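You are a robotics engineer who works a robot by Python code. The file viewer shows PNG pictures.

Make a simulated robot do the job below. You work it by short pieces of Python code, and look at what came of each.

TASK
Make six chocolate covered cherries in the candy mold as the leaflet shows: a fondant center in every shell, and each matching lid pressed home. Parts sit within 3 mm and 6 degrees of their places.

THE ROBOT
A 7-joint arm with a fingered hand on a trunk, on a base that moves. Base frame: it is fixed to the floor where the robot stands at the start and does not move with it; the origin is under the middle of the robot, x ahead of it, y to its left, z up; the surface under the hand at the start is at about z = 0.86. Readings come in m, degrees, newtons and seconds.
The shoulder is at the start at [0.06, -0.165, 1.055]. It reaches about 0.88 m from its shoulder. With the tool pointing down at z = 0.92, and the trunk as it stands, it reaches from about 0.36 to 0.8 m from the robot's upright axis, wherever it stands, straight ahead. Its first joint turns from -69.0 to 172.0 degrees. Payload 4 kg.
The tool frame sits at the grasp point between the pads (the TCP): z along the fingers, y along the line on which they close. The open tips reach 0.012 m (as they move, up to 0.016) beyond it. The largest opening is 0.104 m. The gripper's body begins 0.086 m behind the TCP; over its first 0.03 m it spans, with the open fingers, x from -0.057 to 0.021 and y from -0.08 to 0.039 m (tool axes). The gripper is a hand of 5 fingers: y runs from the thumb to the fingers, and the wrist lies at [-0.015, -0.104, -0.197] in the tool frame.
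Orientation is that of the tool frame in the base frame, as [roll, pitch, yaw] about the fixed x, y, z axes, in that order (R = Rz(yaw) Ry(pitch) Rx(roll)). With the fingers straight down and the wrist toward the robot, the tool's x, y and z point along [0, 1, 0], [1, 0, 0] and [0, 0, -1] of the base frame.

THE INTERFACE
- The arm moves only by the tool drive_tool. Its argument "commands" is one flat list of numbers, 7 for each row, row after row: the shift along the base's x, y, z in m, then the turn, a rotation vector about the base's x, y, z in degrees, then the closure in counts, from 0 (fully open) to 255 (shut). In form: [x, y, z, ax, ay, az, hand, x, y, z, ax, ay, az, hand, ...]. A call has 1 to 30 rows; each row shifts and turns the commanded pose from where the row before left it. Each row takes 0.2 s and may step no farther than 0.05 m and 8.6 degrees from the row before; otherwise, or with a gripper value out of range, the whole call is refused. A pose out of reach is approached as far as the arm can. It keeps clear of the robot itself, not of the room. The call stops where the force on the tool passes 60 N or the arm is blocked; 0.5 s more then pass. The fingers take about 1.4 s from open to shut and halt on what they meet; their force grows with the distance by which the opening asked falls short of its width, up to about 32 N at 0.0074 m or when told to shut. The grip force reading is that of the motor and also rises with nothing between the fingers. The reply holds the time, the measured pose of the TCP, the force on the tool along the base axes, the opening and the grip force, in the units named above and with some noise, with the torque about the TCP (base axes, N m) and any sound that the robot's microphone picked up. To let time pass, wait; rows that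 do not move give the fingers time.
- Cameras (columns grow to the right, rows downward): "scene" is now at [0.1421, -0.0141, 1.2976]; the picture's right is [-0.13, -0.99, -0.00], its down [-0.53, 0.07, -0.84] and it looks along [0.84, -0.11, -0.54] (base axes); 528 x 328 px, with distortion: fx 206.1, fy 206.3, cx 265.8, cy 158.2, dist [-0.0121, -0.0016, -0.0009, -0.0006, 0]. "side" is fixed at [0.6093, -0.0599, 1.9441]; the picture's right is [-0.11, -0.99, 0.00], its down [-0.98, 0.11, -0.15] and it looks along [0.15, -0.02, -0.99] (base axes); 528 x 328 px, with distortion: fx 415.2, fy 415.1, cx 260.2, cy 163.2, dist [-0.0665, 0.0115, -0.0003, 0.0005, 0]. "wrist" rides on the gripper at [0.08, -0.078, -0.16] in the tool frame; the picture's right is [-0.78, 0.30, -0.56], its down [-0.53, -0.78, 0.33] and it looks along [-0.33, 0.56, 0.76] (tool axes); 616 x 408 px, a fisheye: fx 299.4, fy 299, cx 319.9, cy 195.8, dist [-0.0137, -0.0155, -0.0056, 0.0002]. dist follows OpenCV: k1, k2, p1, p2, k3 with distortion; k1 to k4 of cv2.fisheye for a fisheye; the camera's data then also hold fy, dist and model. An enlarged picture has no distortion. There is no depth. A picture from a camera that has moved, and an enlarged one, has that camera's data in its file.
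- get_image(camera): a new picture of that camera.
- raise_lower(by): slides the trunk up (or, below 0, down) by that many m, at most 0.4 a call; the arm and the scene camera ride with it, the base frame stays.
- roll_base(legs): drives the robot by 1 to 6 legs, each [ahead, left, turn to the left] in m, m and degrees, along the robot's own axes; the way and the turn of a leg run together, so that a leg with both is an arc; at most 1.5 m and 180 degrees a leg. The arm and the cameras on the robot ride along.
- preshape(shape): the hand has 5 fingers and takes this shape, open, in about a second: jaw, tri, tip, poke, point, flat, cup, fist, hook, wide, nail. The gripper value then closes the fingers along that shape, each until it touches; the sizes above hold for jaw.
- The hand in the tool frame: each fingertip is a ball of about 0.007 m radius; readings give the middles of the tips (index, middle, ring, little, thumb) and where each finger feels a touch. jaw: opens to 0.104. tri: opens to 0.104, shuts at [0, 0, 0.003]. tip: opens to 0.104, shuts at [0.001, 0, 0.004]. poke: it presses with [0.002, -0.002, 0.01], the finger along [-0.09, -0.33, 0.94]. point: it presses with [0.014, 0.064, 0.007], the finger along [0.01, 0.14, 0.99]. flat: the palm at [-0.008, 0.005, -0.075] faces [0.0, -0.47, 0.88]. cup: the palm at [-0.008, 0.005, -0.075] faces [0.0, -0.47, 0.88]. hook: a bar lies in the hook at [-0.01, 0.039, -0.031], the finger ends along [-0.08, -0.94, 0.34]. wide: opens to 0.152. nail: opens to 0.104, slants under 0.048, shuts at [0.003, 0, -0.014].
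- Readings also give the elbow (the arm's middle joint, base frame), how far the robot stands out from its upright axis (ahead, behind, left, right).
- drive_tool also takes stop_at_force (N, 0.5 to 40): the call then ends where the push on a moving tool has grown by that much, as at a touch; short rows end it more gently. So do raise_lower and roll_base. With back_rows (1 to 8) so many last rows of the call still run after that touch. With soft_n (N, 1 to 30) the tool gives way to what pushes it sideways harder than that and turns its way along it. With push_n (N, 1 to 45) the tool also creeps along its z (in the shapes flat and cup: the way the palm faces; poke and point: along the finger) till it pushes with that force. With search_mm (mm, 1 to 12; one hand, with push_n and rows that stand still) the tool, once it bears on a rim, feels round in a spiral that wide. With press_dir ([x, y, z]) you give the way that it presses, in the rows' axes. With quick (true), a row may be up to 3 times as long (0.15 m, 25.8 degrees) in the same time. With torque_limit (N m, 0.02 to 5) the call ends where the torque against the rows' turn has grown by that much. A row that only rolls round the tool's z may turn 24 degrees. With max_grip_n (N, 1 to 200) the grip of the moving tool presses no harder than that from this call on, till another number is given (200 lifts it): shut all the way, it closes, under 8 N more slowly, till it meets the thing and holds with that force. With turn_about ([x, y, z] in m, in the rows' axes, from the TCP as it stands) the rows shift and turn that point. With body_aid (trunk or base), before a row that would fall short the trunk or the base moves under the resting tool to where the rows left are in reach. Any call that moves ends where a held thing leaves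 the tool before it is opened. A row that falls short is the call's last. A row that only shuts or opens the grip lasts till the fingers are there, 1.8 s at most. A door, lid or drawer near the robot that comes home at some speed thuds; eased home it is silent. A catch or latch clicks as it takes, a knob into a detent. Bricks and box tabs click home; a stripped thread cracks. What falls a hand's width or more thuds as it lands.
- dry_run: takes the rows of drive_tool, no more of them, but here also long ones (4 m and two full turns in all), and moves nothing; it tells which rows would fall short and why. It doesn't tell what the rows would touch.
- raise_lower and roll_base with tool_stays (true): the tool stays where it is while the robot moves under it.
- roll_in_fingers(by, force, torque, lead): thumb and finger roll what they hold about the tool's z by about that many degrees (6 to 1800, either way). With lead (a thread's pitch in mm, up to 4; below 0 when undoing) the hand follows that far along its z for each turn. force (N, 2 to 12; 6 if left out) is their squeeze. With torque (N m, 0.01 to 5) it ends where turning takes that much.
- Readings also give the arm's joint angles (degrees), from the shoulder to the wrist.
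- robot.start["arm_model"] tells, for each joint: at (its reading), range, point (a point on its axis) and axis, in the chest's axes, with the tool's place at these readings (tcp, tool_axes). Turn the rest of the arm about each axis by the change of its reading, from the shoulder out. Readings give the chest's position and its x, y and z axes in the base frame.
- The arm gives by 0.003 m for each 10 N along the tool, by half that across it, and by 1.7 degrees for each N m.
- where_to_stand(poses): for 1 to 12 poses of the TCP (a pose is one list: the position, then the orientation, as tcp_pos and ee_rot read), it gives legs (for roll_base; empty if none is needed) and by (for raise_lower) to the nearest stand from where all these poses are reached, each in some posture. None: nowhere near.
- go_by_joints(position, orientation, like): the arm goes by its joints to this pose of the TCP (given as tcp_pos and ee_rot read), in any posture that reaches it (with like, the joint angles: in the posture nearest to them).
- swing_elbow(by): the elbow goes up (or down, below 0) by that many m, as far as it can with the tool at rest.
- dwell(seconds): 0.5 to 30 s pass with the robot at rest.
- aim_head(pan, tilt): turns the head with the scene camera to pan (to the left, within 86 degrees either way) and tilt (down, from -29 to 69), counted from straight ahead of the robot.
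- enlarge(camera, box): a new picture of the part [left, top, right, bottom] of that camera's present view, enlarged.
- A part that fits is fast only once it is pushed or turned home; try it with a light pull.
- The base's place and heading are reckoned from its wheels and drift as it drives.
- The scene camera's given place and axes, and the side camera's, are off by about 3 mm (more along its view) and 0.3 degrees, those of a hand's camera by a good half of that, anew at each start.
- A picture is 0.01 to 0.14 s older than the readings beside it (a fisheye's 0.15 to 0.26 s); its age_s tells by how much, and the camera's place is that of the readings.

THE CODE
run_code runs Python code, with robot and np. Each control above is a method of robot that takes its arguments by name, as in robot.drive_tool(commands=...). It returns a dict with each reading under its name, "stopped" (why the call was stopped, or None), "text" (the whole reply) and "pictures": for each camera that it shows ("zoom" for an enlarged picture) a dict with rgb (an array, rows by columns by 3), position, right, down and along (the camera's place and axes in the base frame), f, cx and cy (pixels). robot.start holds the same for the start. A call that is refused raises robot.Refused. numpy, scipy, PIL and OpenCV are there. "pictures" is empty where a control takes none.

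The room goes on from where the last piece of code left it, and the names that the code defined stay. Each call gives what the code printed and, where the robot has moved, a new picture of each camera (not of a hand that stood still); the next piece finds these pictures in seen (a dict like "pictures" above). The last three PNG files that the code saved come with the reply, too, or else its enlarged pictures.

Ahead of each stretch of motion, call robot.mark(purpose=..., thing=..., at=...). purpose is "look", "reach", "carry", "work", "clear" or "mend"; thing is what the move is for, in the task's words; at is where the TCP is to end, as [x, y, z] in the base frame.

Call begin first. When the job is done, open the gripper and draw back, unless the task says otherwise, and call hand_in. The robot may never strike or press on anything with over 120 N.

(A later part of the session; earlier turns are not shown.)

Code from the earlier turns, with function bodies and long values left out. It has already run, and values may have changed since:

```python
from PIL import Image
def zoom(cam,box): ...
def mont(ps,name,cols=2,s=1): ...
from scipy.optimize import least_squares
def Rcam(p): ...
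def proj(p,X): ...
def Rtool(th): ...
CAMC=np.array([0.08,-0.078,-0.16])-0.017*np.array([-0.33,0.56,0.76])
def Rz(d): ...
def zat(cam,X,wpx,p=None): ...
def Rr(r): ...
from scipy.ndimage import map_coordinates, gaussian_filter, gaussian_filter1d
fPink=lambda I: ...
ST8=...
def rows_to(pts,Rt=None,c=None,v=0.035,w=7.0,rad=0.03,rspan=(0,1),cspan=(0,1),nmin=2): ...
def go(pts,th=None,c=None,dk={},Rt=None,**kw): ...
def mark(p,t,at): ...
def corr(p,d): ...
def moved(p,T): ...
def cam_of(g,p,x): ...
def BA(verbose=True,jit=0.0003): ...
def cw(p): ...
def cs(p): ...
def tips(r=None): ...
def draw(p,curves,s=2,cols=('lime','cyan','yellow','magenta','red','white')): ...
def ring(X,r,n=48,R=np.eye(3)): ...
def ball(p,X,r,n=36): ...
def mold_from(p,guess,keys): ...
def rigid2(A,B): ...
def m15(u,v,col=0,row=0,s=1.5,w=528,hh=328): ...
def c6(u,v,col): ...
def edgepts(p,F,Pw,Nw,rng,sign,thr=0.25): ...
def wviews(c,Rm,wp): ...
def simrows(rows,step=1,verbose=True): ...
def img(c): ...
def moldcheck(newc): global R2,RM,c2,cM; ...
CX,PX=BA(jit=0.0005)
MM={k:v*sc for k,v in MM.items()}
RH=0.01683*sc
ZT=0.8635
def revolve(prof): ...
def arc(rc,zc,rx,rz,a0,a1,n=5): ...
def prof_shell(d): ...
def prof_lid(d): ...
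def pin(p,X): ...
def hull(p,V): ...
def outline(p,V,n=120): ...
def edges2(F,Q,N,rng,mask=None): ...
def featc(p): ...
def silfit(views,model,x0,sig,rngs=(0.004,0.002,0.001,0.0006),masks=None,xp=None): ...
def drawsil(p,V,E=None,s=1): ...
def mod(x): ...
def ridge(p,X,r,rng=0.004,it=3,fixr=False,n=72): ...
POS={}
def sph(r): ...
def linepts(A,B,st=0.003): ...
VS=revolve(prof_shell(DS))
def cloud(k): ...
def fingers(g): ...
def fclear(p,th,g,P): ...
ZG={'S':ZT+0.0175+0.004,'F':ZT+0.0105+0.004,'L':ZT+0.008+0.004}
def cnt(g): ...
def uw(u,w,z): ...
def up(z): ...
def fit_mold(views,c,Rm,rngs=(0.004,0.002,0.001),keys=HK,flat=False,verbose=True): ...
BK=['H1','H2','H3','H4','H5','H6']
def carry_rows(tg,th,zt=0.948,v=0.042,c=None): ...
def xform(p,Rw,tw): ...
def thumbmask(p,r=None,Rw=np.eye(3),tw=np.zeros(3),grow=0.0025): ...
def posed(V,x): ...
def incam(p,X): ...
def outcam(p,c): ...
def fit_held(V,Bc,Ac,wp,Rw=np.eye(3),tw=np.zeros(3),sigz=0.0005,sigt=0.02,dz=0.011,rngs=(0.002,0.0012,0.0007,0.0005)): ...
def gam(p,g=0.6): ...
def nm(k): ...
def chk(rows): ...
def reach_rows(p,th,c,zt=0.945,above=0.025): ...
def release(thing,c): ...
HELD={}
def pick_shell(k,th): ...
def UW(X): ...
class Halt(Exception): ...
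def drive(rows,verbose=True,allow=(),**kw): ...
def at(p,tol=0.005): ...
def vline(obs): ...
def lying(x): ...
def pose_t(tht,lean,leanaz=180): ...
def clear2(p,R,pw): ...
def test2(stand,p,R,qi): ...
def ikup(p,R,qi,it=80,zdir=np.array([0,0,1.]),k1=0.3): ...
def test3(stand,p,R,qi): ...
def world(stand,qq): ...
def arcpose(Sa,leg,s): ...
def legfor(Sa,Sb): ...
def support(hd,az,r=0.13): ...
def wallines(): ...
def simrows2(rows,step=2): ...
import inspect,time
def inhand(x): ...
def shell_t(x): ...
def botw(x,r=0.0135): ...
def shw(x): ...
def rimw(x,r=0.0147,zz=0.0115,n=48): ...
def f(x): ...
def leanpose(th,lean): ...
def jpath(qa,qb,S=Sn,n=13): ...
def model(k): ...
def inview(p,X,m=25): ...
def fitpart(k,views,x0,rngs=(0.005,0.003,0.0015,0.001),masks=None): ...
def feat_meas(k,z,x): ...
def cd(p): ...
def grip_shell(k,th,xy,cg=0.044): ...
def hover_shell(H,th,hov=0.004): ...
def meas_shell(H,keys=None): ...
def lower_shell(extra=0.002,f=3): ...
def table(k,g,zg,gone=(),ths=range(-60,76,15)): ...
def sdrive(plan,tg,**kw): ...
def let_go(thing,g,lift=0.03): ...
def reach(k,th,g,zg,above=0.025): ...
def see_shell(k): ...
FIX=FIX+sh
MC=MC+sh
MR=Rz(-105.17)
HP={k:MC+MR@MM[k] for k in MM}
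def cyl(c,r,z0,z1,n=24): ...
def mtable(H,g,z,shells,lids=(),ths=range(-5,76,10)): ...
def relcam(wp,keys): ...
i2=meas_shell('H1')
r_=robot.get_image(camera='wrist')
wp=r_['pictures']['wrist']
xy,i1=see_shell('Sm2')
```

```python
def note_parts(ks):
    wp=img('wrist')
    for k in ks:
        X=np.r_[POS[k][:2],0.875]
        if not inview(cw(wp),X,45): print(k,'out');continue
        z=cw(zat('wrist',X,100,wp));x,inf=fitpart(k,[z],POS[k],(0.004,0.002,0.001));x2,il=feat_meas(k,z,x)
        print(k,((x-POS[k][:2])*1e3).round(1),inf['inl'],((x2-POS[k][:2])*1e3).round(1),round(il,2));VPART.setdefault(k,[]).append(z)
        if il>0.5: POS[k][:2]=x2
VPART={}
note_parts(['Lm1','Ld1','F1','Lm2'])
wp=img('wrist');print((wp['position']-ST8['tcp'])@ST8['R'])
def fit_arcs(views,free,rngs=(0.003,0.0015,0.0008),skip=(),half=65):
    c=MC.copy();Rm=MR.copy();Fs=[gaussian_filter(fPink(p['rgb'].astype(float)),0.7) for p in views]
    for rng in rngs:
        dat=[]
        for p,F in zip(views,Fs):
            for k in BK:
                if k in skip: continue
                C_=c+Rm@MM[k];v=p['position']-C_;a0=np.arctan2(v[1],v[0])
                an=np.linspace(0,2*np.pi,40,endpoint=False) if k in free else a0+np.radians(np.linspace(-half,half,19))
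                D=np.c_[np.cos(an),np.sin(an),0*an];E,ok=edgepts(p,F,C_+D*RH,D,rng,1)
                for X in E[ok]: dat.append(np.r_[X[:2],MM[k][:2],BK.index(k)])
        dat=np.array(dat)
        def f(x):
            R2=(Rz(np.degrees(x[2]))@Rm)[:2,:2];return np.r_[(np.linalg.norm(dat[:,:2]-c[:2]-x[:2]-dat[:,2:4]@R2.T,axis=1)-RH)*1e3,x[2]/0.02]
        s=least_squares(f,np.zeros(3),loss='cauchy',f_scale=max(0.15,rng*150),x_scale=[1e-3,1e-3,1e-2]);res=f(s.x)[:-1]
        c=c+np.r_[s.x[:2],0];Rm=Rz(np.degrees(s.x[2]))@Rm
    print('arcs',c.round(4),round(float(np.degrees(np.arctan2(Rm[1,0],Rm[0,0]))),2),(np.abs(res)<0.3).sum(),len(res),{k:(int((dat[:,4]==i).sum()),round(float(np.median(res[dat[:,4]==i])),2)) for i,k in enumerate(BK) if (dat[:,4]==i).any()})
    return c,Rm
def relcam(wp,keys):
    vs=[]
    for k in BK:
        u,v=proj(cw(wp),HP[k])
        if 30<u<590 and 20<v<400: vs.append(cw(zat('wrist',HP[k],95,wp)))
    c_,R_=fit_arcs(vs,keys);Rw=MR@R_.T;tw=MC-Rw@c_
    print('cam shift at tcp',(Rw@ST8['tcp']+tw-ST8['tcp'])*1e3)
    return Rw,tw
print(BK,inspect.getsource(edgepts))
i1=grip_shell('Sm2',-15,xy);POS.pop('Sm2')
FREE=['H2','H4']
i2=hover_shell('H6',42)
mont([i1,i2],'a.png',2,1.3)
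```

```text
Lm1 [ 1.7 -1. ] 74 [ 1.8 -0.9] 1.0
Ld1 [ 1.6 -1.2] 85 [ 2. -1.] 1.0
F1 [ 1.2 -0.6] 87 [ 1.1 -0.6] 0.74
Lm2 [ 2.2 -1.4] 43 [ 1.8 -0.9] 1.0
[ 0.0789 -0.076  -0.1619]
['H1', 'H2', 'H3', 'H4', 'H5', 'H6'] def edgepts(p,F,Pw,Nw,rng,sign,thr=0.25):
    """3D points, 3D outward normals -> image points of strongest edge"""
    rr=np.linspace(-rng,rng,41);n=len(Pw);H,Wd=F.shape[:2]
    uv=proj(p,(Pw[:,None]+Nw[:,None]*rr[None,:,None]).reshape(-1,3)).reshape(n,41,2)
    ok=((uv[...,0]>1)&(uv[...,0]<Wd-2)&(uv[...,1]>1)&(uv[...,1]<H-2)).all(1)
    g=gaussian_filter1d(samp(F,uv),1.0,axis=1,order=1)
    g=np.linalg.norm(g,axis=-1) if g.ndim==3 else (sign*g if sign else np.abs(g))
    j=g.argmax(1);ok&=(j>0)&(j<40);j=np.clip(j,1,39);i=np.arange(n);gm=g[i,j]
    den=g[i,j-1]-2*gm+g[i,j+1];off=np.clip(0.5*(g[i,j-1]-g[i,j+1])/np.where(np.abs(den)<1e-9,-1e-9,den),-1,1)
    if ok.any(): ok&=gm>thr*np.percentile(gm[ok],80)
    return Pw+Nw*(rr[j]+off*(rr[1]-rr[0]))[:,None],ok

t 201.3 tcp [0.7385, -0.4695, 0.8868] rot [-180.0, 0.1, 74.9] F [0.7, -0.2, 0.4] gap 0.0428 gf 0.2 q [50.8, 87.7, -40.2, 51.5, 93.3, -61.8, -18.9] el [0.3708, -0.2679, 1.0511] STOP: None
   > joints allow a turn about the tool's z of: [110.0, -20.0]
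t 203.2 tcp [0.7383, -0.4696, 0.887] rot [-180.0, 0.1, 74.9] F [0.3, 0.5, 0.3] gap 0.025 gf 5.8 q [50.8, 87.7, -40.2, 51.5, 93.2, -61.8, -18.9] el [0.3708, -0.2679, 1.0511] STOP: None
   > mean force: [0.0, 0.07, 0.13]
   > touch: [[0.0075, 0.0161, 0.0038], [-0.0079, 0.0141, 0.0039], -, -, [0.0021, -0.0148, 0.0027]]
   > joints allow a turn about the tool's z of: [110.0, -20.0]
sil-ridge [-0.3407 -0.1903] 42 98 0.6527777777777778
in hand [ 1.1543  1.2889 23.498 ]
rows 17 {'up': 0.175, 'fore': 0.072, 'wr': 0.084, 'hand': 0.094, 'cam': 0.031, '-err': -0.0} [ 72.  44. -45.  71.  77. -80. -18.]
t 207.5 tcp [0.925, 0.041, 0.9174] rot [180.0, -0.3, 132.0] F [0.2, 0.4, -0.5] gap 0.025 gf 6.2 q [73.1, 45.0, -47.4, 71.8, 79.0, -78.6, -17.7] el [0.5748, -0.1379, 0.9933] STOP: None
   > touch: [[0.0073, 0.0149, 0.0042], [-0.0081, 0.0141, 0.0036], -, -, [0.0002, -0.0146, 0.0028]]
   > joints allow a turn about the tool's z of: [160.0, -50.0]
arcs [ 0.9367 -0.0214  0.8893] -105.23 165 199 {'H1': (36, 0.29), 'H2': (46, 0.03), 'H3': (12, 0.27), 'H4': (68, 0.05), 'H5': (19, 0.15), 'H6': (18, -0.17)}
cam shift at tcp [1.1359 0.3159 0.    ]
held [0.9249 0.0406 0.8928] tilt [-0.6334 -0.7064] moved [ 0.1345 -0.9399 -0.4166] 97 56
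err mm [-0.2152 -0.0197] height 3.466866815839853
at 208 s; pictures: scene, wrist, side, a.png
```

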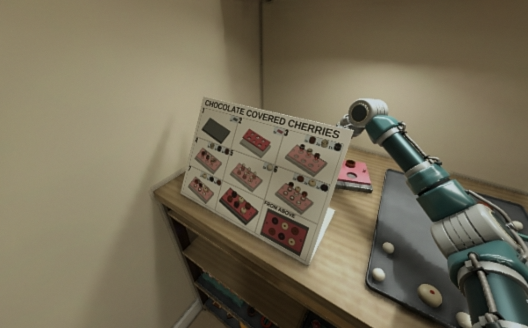

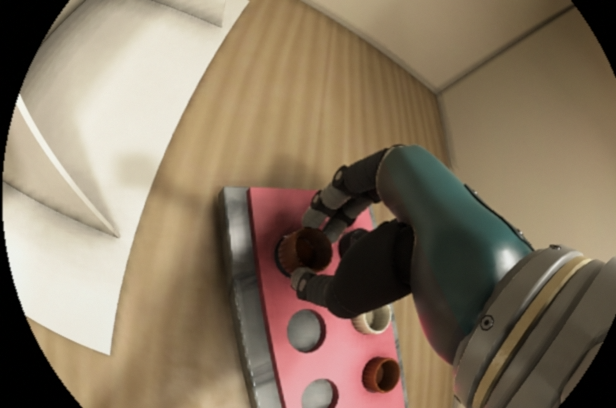

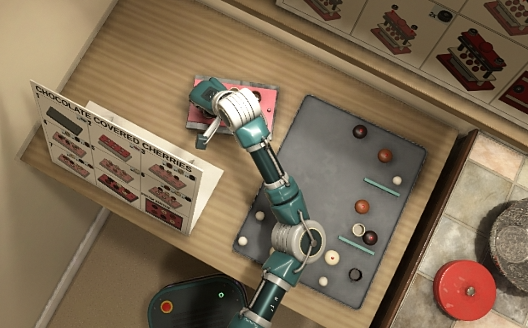

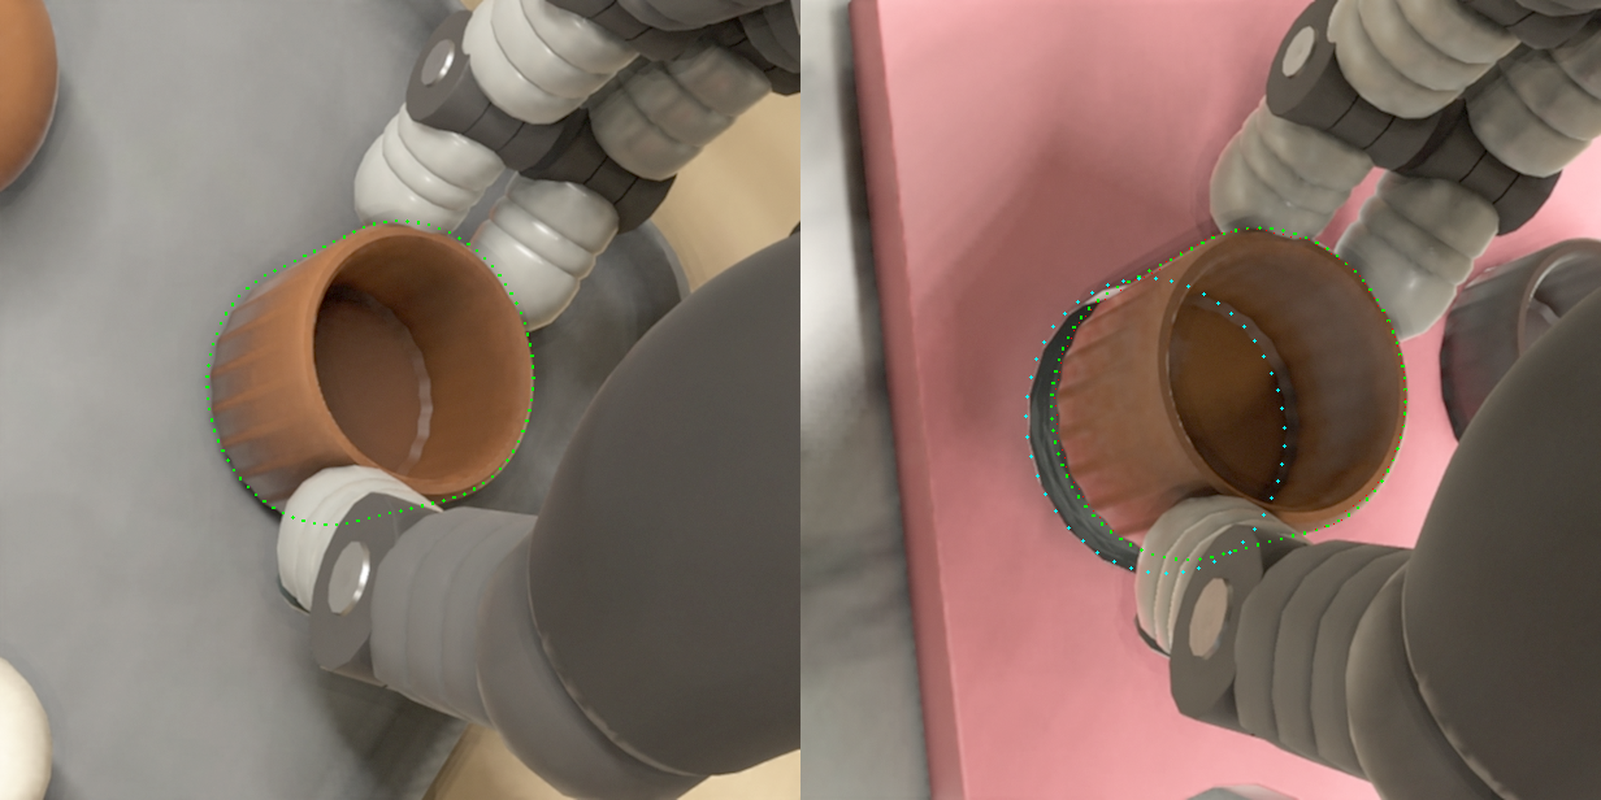

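```python
PAIRS=[]
_img=img
def img(c):
    p_=robot.get_image(camera=c)['pictures'][c]
    if c=='wrist' and (not PAIRS or PAIRS[-1][0]!=ST8['r']['time']): PAIRS.append((ST8['r']['time'],(p_['position']-ST8['tcp'])@ST8['R'],ST8['R'].T@Rcam(p_),p_['position'].copy(),ST8['tcp'].copy()))
    return p_
img('wrist')
off=lower_shell(extra=0.003)
i2=meas_shell('H6');Image.fromarray(i2).resize((900,900)).save('a.png')
for t in PAIRS: print(t[0],t[1],t[3],t[4])
```

```text
t 209.3 tcp [0.9237, 0.0395, 0.9086] rot [180.0, -0.3, 132.0] F [0.3, -0.4, -1.2] gap 0.0231 gf 6.2 q [72.2, 45.1, -47.4, 71.9, 78.8, -78.0, -17.9] el [0.5739, -0.1375, 0.9914] STOP: stopped in row 6: the force on the tool changed by as much as was asked; the commanded pose now lies on the row's line, as far along as the tool got
   > touch: [[0.007, 0.0153, 0.0036], [-0.0084, 0.0142, 0.0045], -, -, [0.0009, -0.0149, 0.0038]]
   > joints allow a turn about the tool's z of: [160.0, -50.0]
   > stopped in row 6: the force on the tool changed by as much as was asked; the commanded pose now lies on the row's line, as far along as the tool got
seat z 0.9056331331841602 off 2.966866815839797
arcs [ 0.9379 -0.0206  0.8893] -105.1 124 133 {'H1': (20, 0.19), 'H2': (15, -0.0), 'H3': (13, 0.17), 'H4': (53, 0.08), 'H5': (15, -0.01), 'H6': (17, 0.09)}
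cam shift at tcp [ 0.0813 -0.4304  0.    ]
held [0.9251 0.0412 0.8859] tilt [ 0.0762 -0.666 ] moved [-0.1995 -0.8429 -0.3576] 102 71
err mm [-0.4281 -0.6014] height -3.4162223951115234
207.5 [ 0.0794 -0.0802 -0.1598] [0.8128 0.0457 1.0776] [0.925  0.041  0.9174]
209.3 [ 0.0795 -0.0763 -0.1616] [0.8143 0.0469 1.0706] [0.9237 0.0395 0.9086]
at 209 s; pictures: scene, wrist, side, a.png
```

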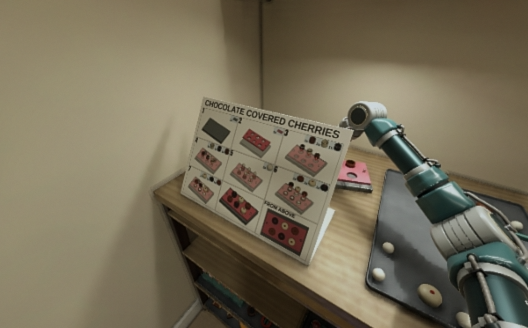

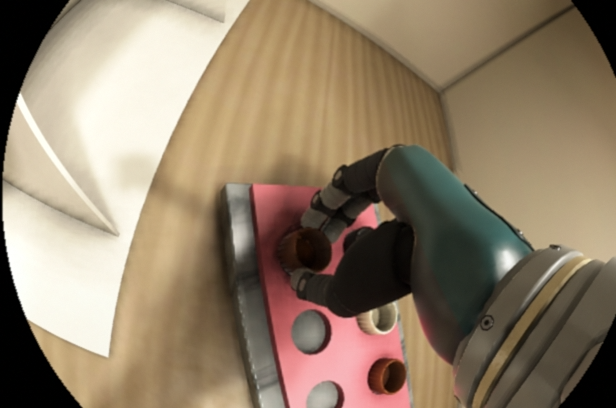

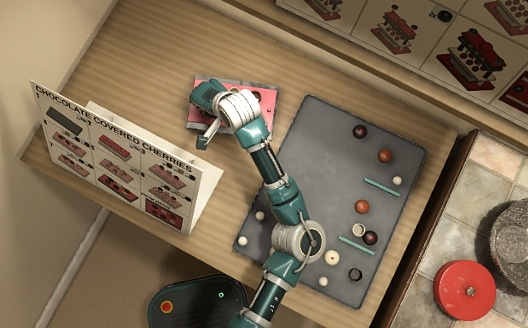

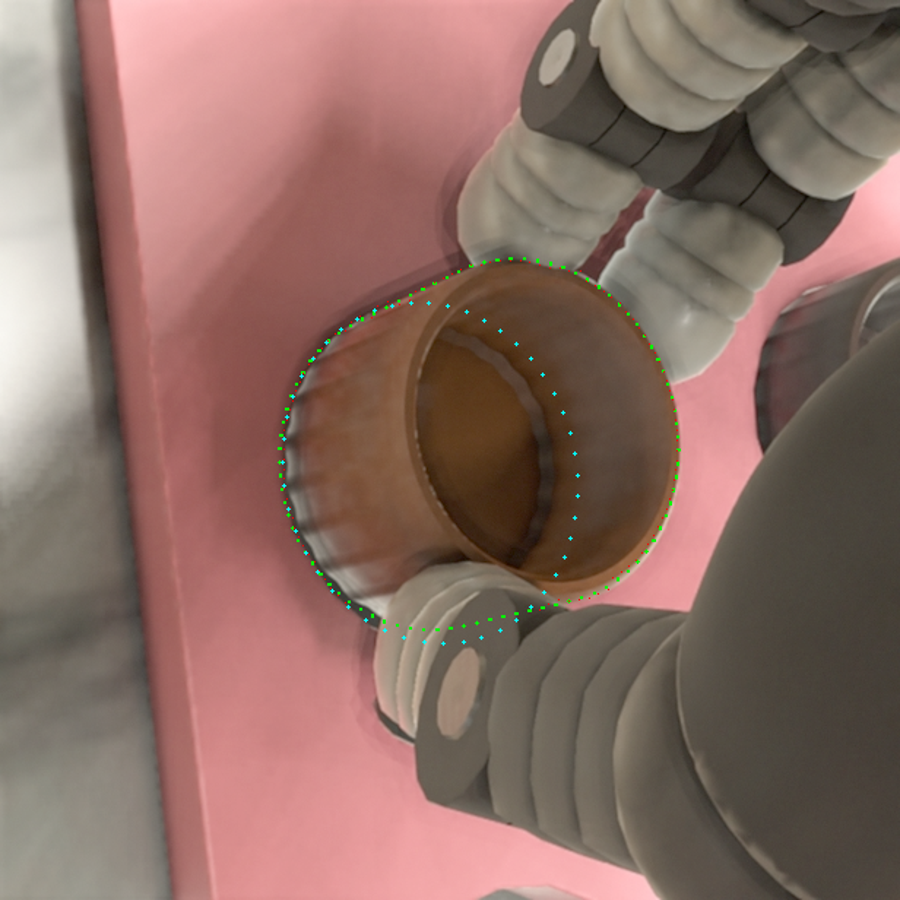

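```python
e=HELD['err']
r=drive([[e[0],e[1],-0.001,0,0,0,255]]+[[0,0,-0.002,0,0,0,255]]*3+[[0,0,0,0,0,0,255]],stop_at_force=3)
i2=meas_shell('H6');Image.fromarray(i2).resize((900,900)).save('a.png')
for t in PAIRS: print(t[0],t[1],t[3],t[4])
```

```text
t 210.4 tcp [0.9246, 0.0397, 0.9047] rot [180.0, -0.3, 132.0] F [-0.2, 0.5, 2.4] gap 0.023 gf 6.2 q [71.4, 45.3, -47.3, 72.2, 78.7, -77.3, -18.1] el [0.5717, -0.1377, 0.9878] STOP: None
   > touch: [[0.0079, 0.015, 0.0043], [-0.0082, 0.0144, 0.0038], -, -, [0.0015, -0.0151, 0.0043]]
   > joints allow a turn about the tool's z of: [160.0, -50.0]
arcs [ 0.9365 -0.0206  0.8893] -105.1 97 132 {'H1': (19, 0.53), 'H2': (15, -0.15), 'H3': (16, 0.27), 'H4': (51, -0.0), 'H5': (16, 0.04), 'H6': (15, 0.04)}
cam shift at tcp [ 1.5132 -0.4401  0.    ]
held [0.9248 0.0406 0.8794] tilt [ 0.3695 -0.5076] moved [-0.5022 -0.5679 -0.0949] 79 53
err mm [-0.1127 -0.0475] height -9.886735849892636
207.5 [ 0.0794 -0.0802 -0.1598] [0.8128 0.0457 1.0776] [0.925  0.041  0.9174]
209.3 [ 0.0795 -0.0763 -0.1616] [0.8143 0.0469 1.0706] [0.9237 0.0395 0.9086]
210.4 [ 0.0804 -0.0794 -0.1585] [0.8124 0.0457 1.0636] [0.9246 0.0397 0.9047]
at 210 s; pictures: scene, wrist, side, a.png
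```

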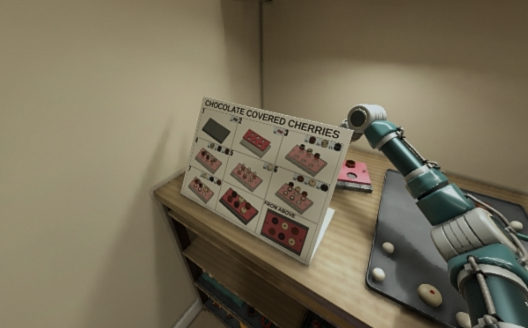

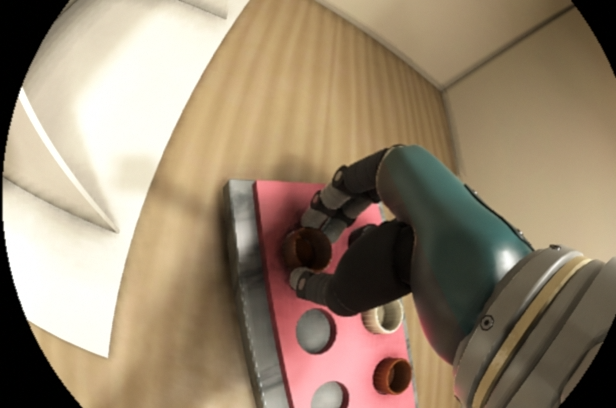

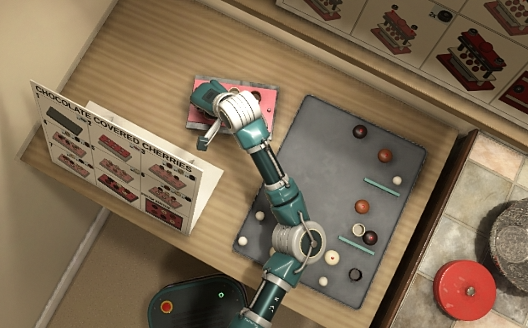

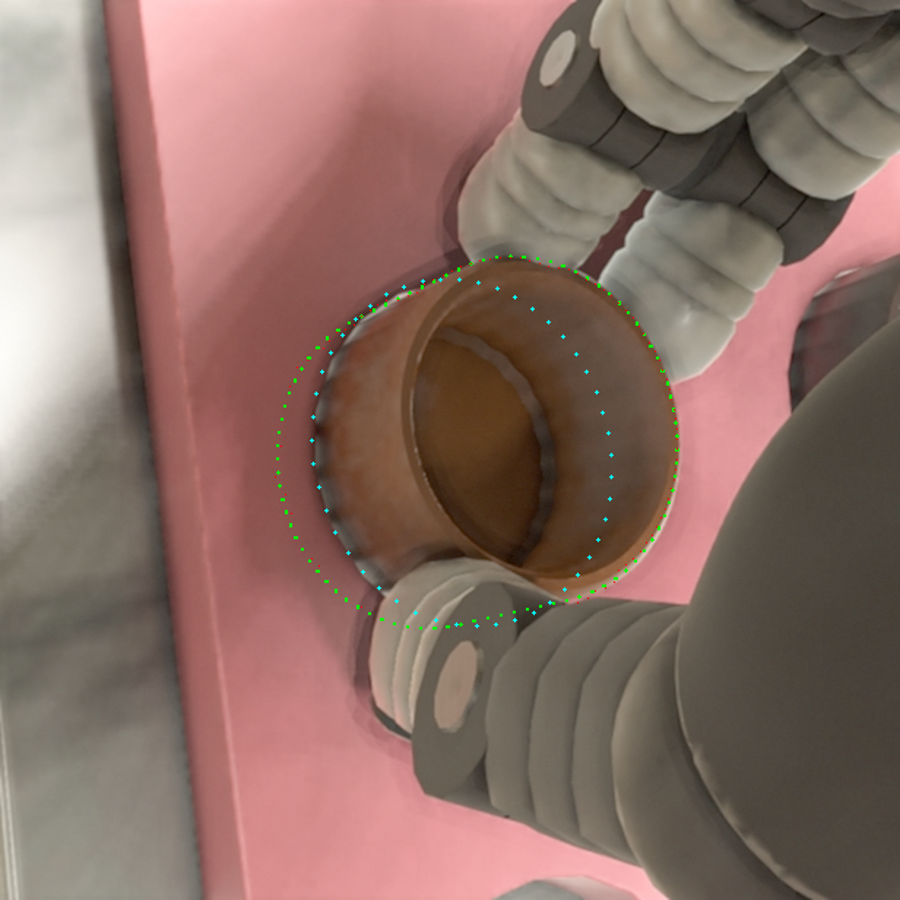

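```python
for i in range(4):
    p_=_img('wrist');z_=zoom('wrist',[250,180,370,300]);print(p_['position'],z_['position'],p_['along'],p_.get('age_s'))
time.sleep(1.0)
p_=_img('wrist');print(p_['position'])
print(seen['wrist']['position'])
```

```text
[0.8124 0.0457 1.0636] [0.8124 0.0457 1.0636] [ 0.6369  0.128  -0.7602] 0.203
[0.8124 0.0457 1.0636] [0.8124 0.0457 1.0636] [ 0.6369  0.128  -0.7602] 0.203
[0.8124 0.0457 1.0636] [0.8124 0.0457 1.0636] [ 0.6369  0.128  -0.7602] 0.203
[0.8124 0.0457 1.0636] [0.8124 0.0457 1.0636] [ 0.6369  0.128  -0.7602] 0.203
[0.8124 0.0457 1.0636]
[0.8124 0.0457 1.0636]
at 210 s; pictures: 620_zoom.png, 622_zoom.png, 624_zoom.png
```

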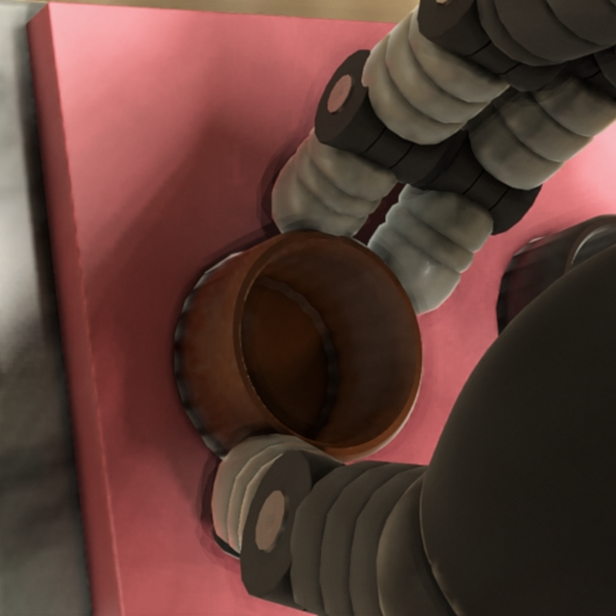

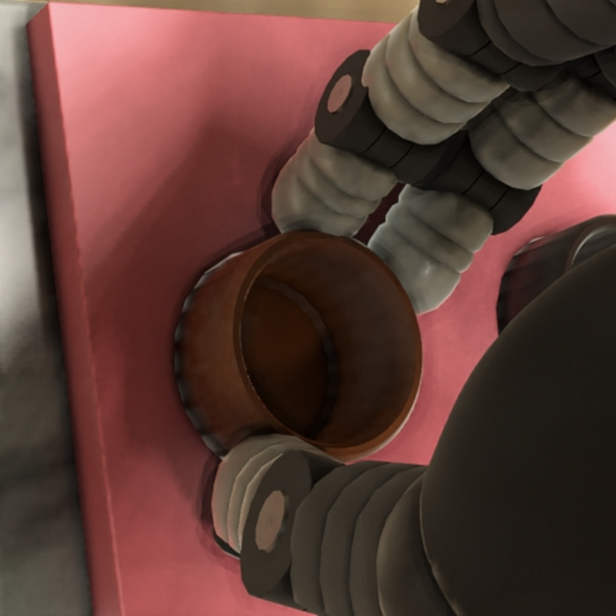

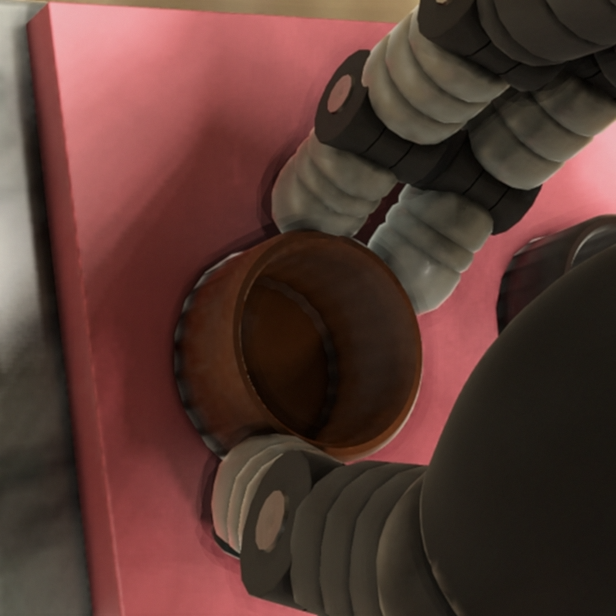

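```python
CT=np.array([0.080,-0.078,-0.160]);DC={'t':None,'d':np.zeros(3)}
def img(c):
    p_=robot.get_image(camera=c)['pictures'][c]
    if c=='wrist' and DC['t']!=(ST8['r']['time'],tuple(p_['position'])):
        tr=np.array(ST8['r']['tcp_pos']);tc=p_['position']-ST8['R']@CT;t=(tr+tc)/2
        PAIRS.append((ST8['r']['time'],(p_['position']-tr)@ST8['R'],ST8['R'].T@Rcam(p_),p_['position'].copy(),tr))
        DC['t']=(ST8['r']['time'],tuple(p_['position']));DC['d']=t-tc;ST8['tcp']=t
    return p_
def cw(p):
    o=corr(p,CX[12:18]);o['position']=o['position']+DC['d'];return o
let_go('milk shell',0.042)
reach('Sd2',5,0.044,ZG['S'])
xy,i1=see_shell('Sd2')
note_parts(['Lw1','F6','F5','F4','Ld2','Lw2'])
mont([i1,gam(zat('side',MC,110))['rgb']],'a.png',2,1.3)
```

```text
t 212.5 tcp [0.9242, 0.0394, 0.9347] rot [180.0, -0.3, 132.0] F [-0.3, -0.2, 0.7] gap 0.0424 gf 0.0 q [74.6, 44.7, -46.7, 71.5, 78.9, -80.5, -17.4] el [0.5794, -0.1362, 1.0021] STOP: None
   > joints allow a turn about the tool's z of: [160.0, -50.0]
rows 17 {'up': 0.177, 'fore': 0.073, 'wr': 0.087, 'hand': 0.097, 'cam': 0.027, '-err': -0.0} [ 72. 146. -79. 118. 124. -52. -35.]
t 217.0 tcp [0.4708, -0.2806, 0.9118] rot [-179.9, -0.1, 95.4] F [0.4, -0.7, 0.1] gap 0.0431 gf 0.2 q [74.2, 144.5, -79.1, 117.4, 121.3, -53.2, -33.3] el [0.0762, -0.1707, 1.1304] STOP: None
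   > joints allow a turn about the tool's z of: [170.0, -160.0]
seen [ 0.0238 -4.0504] [ 1.4896 -4.4168] 52 102 0.3333333333333333
Lw1 [ 1.2 -1.8] 120 [ 1.6 -1.9] 1.0
F6 [ 1.3 -1.8] 98 [ 1.3 -1.8] 0.81
F5 [ 1.  -2.1] 90 [ 1.  -2.1] 0.75
F4 [ 1.6 -2. ] 88 [ 1.6 -2. ] 0.72
Ld2 [1.7 0.9] 16 [ 1.5 -2. ] 1.0
Lw2 [ 1.6 -2.1] 109 [ 2.  -1.9] 1.0
at 217 s; pictures: scene, wrist, side, a.png
```

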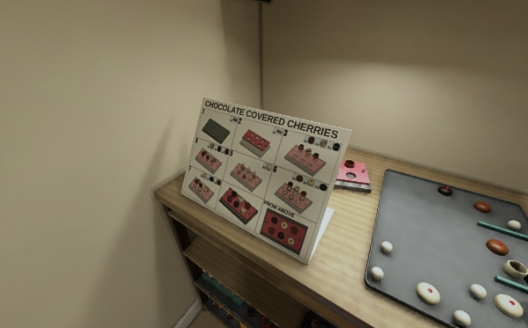

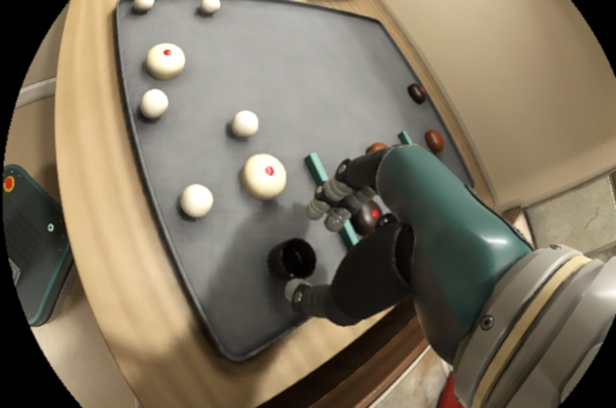

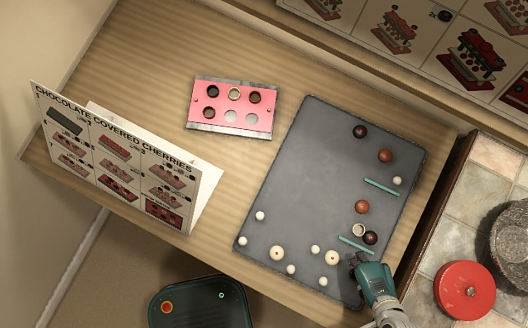

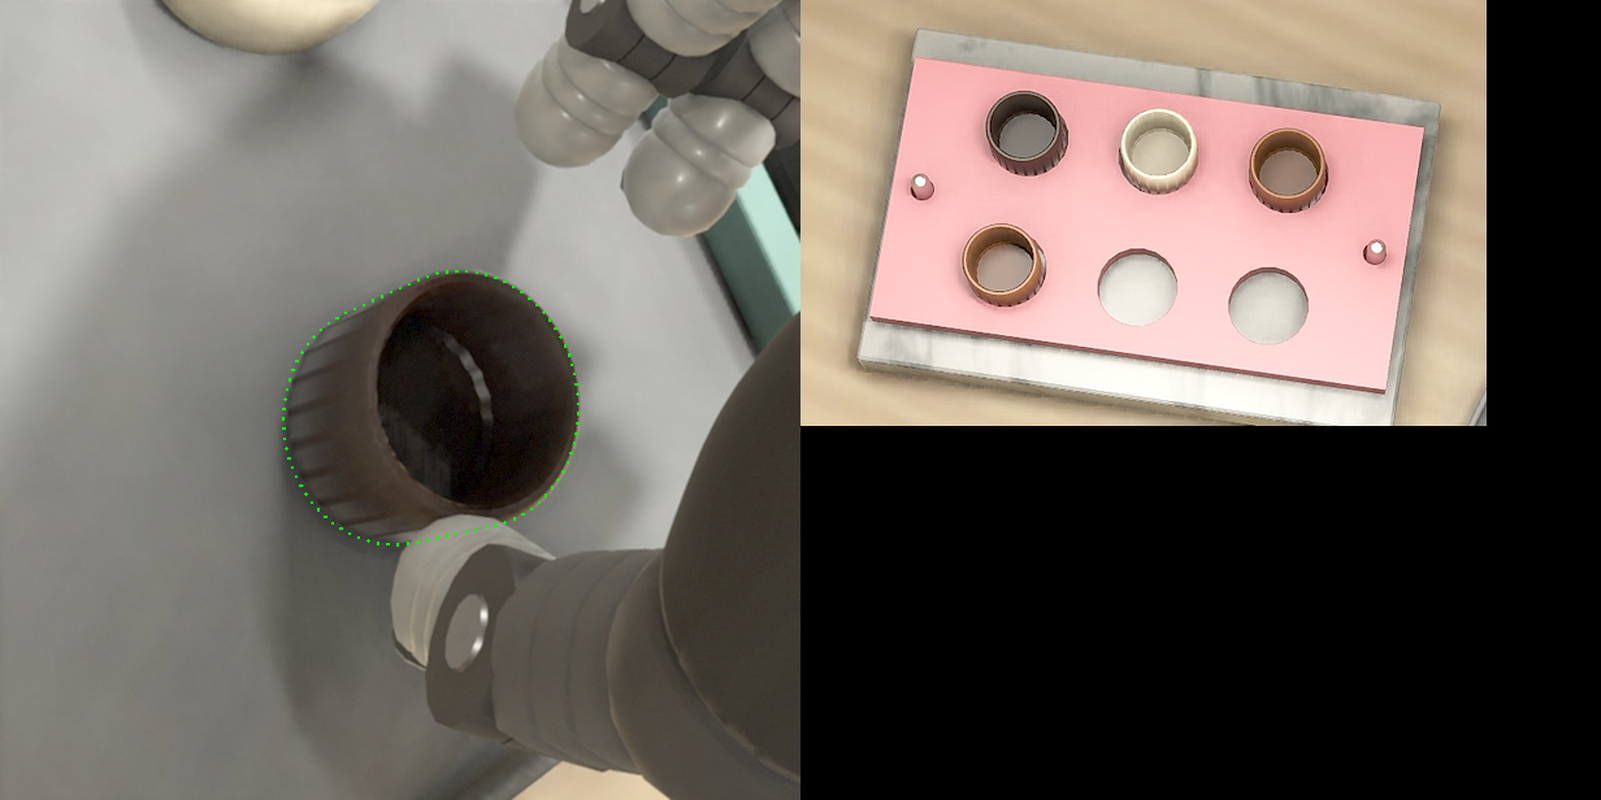

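```python
ZG['S']=0.8864
POS['Sw2'][:2]+=[0.0015,-0.002];POS['F2'][:2]+=[0.001,-0.001];POS['F3'][:2]+=[0.001,-0.001];FIX=FIX+[0.0012,-0.0012,0]
i1=grip_shell('Sd2',5,xy);POS.pop('Sd2')
FREE=['H2']
i2=hover_shell('H4',35)
mont([i1,i2],'a.png',2,1.3)
```

```text
t 217.7 tcp [0.4683, -0.2825, 0.8838] rot [180.0, -0.2, 94.9] F [0.9, -0.2, 0.5] gap 0.0431 gf 0.1 q [75.4, 144.2, -83.8, 117.7, 119.2, -50.0, -34.2] el [0.0738, -0.1754, 1.1206] STOP: None
   > joints allow a turn about the tool's z of: [170.0, -160.0]
t 219.4 tcp [0.4683, -0.2824, 0.8843] rot [-179.9, -0.2, 94.9] F [-0.3, -0.1, -0.7] gap 0.0234 gf 4.4 q [75.4, 144.2, -83.7, 117.7, 119.2, -50.1, -34.1] el [0.0776, -0.1694, 1.124] STOP: None
   > mean force: [-0.04, 0.08, 0.36]
   > touch: [[0.0063, 0.0121, 0.0036], [-0.0057, 0.013, 0.0034], -, -, [-0.0003, -0.0169, 0.0031]]
   > joints allow a turn about the tool's z of: [170.0, -160.0]
Traceback (most recent call last):
  File "code127", line 3, in <module>
    i1=grip_shell('Sd2',5,xy);POS.pop('Sd2')
  File "code111", line 5, in grip_shell
    assert 0.024<r['finger_gap']<0.036,'grip'
           ^^^^^^^^^^^^^^^^^^^^^^^^^^^
AssertionError: grip
at 219 s; pictures: scene, wrist, side
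```

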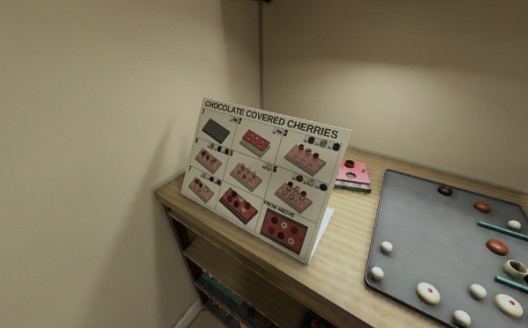

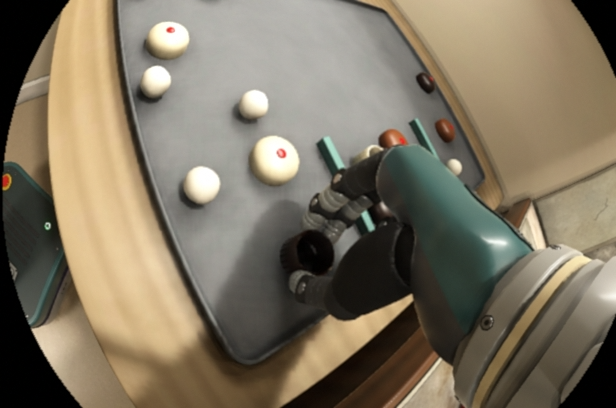

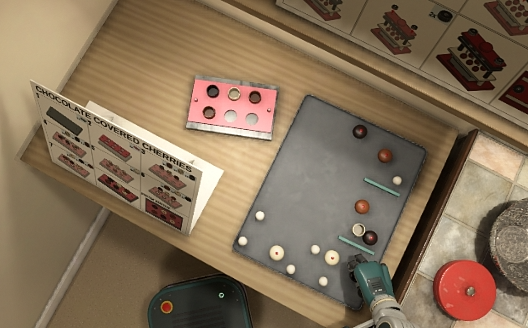

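```python
def inhand_shell(k):
    wp=img('wrist');g=ST8['tcp'];z=cw(zat('wrist',g,130,wp));B=np.r_[(ST8['tcp']+ST8['R']@np.array([0.0012,0.0,0]))[:2],ZT]
    x,inf=silfit([z],lambda x:[VS+[x[0],x[1],ZT]],B[:2],[.003,.003],rngs=(0.003,0.0015,0.0008),masks=[thumbmask(z)])
    o=ridge(z,np.r_[x,0.8865],0.0147,0.002,fixr=True);print('sil-ridge',(x-o['X'][:2])*1e3,inf['inl'],inf['n'],o['inl'])
    B[:2]=o['X'][:2] if o['inl']>0.5 else x
    HELD.update(k=k,Bc=incam(z,B),Ac=Rcam(z).T@np.array([0,0,1.]),inh=(B-ST8['tcp'])@ST8['R']);print('in hand',HELD['inh']*1e3)
    return drawsil(gam(z),VS+B,None,1)
def grip_shell(k,th,xy,cg=0.044):
    g=np.r_[xy[:2],ZG['S']]-Rtool(th)@np.array([0.001,0.0005,0])
    go([g],th=th,c=cnt(cg),v=0.013,cspan=(0,0.5));at(g,0.005)
    r=drive([[0,0,0,0,0,0,255]]*3,max_grip_n=6)
    assert 0.02<r['finger_gap']<0.036,'grip'
    return inhand_shell(k)
i1=inhand_shell('Sd2');POS.pop('Sd2')
FREE=['H2']
i2=hover_shell('H4',35)
mont([i1,i2],'a.png',2,1.3)
```

```text
sil-ridge [0.3403 0.5755] 46 100 0.3611111111111111
in hand [ 0.9629 -2.0956 21.5001]
rows 17 {'up': 0.202, 'fore': 0.1, 'wr': 0.1, 'hand': 0.11, 'cam': 0.043, '-err': -0.0} [ 68.  49. -41.  74.  75. -80. -15.]
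t 223.9 tcp [0.9124, -0.0121, 0.9154] rot [179.7, 0.3, 124.7] F [-0.1, 0.2, -0.2] gap 0.0248 gf 5.8 q [69.4, 50.7, -43.3, 75.5, 76.7, -78.7, -13.7] el [0.5478, -0.1657, 0.9856] STOP: None
   > touch: [[0.0061, 0.0121, 0.0037], [-0.0058, 0.0129, 0.0046], -, -, [0.0001, -0.0163, 0.0026]]
   > joints allow a turn about the tool's z of: [160.0, -60.0]
arcs [ 0.9345 -0.021   0.8893] -105.09 107 138 {'H1': (11, 0.31), 'H2': (54, -0.01), 'H3': (12, 0.24), 'H4': (18, -0.19), 'H5': (25, 0.07), 'H6': (18, 0.02)}
cam shift at tcp [ 3.4438 -0.0221  0.    ]
held [ 0.9142 -0.0132  0.8933] tilt [-0.906 -1.03 ] moved [ 0.7651 -0.412  -0.3818] 99 53
err mm [-4.2471 -0.2861] height 4.048709593504896
at 224 s; pictures: scene, wrist, side, a.png
```

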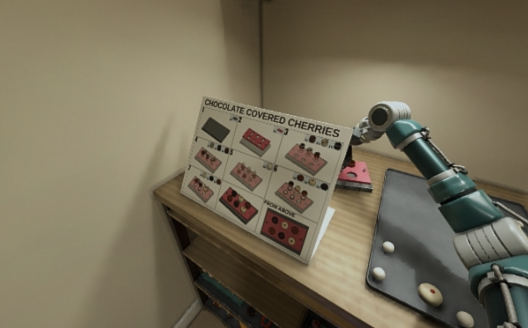

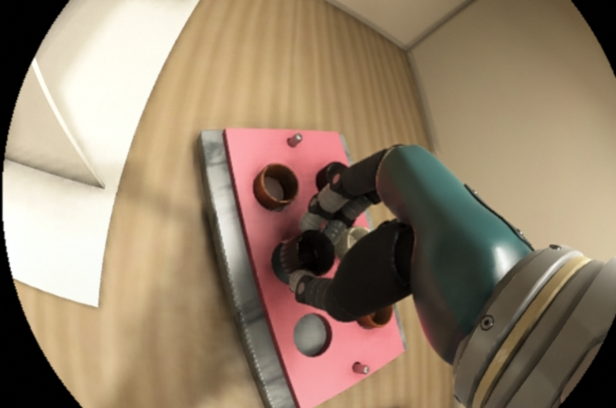

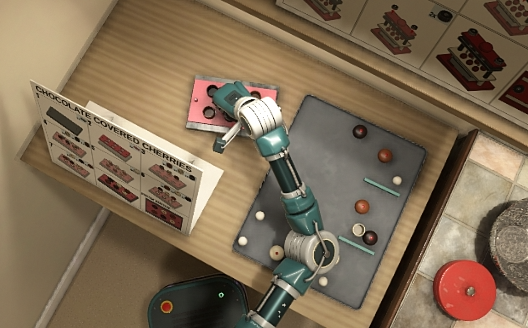

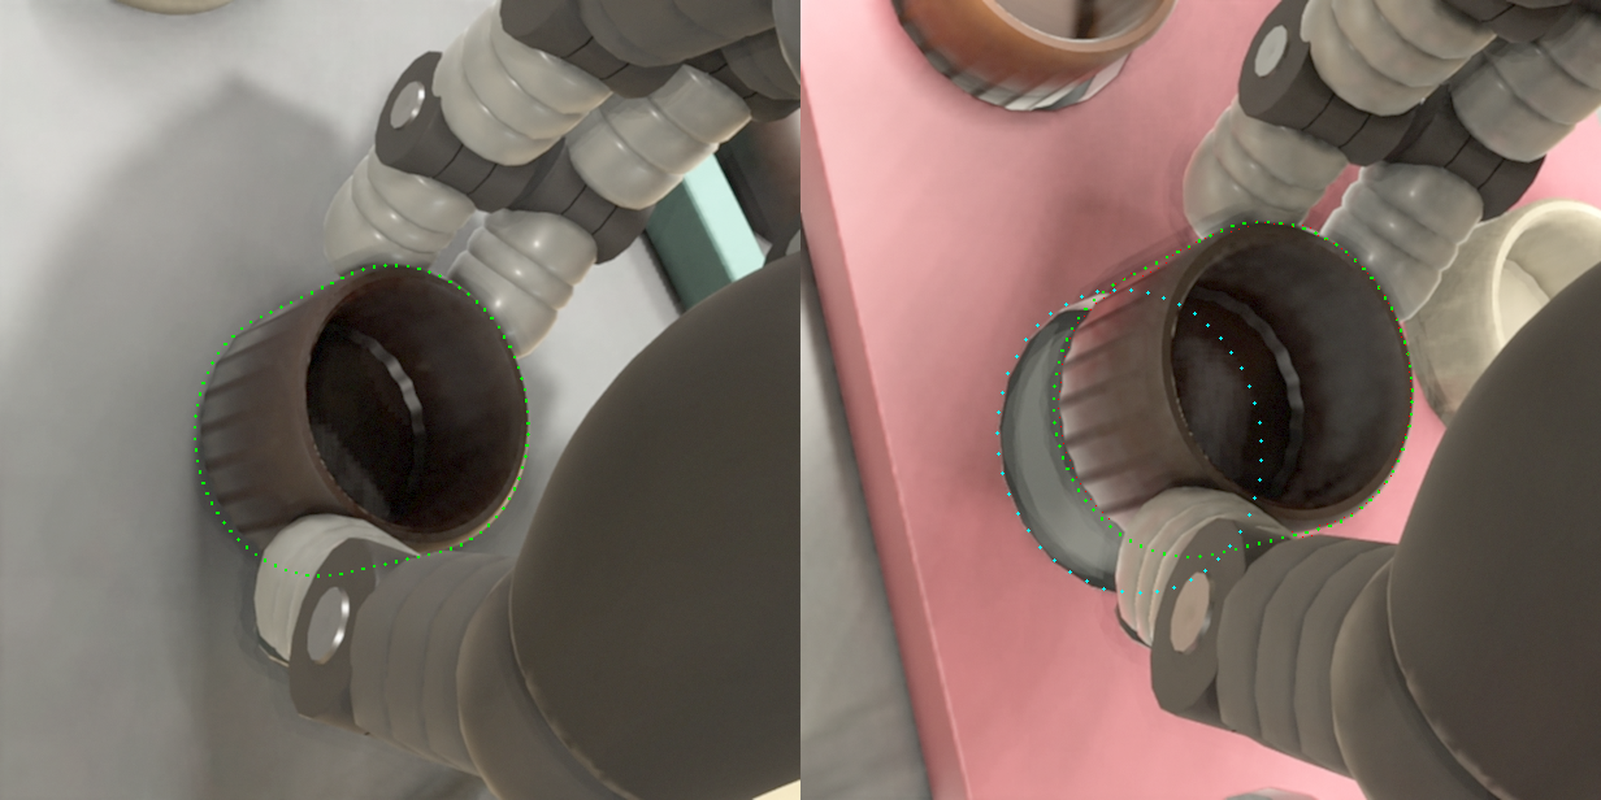

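```python
def lower_shell(extra=0.004,f=3):
    e=HELD['err'];hgt=HELD['x'][2]-0.8893;z0=ST8['tcp'][2];zs=z0-hgt-0.0083
    d1=max(hgt-0.002,0);rest=hgt-d1+0.0083+extra
    rows=[[e[0]/2,e[1]/2,-d1/2,0,0,0,255]]*2+[[0,0,-rest/5,0,0,0,255]]*5
    r=drive(rows,stop_at_force=f);img('wrist');print('seat z',zs,'off',(ST8['tcp'][2]-zs)*1e3)
    return ST8['tcp'][2]-zs
off=lower_shell()
i2=meas_shell('H4');Image.fromarray(i2).resize((900,900)).save('a.png')
```

```text
t 225.6 tcp [0.9072, -0.013, 0.91] rot [179.7, 0.2, 124.8] F [1.1, -0.4, 2.7] gap 0.0245 gf 5.7 q [68.1, 51.5, -43.0, 77.1, 76.8, -78.1, -13.2] el [0.5462, -0.1698, 0.9842] STOP: stopped in row 6: the force on the tool changed by as much as was asked; the commanded pose now lies on the row's line, as far along as the tool got
   > touch: [[0.006, 0.0118, 0.0042], [-0.0062, 0.013, 0.004], -, -, [0.0007, -0.0173, 0.0028]]
   > joints allow a turn about the tool's z of: [160.0, -60.0]
   > stopped in row 6: the force on the tool changed by as much as was asked; the commanded pose now lies on the row's line, as far along as the tool got
seat z 0.9030171219753982 off 7.028289427465695
arcs [ 0.9374 -0.0222  0.8893] -105.1 107 128 {'H1': (10, 0.05), 'H2': (41, 0.05), 'H3': (21, 0.06), 'H4': (14, -0.24), 'H5': (23, 0.01), 'H6': (19, 0.01)}
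cam shift at tcp [0.5093 1.1455 0.    ]
held [ 0.9072 -0.0127  0.8882] tilt [ 0.3076 -0.5113] moved [ 0.895  -0.061  -0.1354] 99 57
err mm [ 2.7857 -0.8032] height -1.063819360175633
at 226 s; pictures: scene, wrist, side, a.png
```

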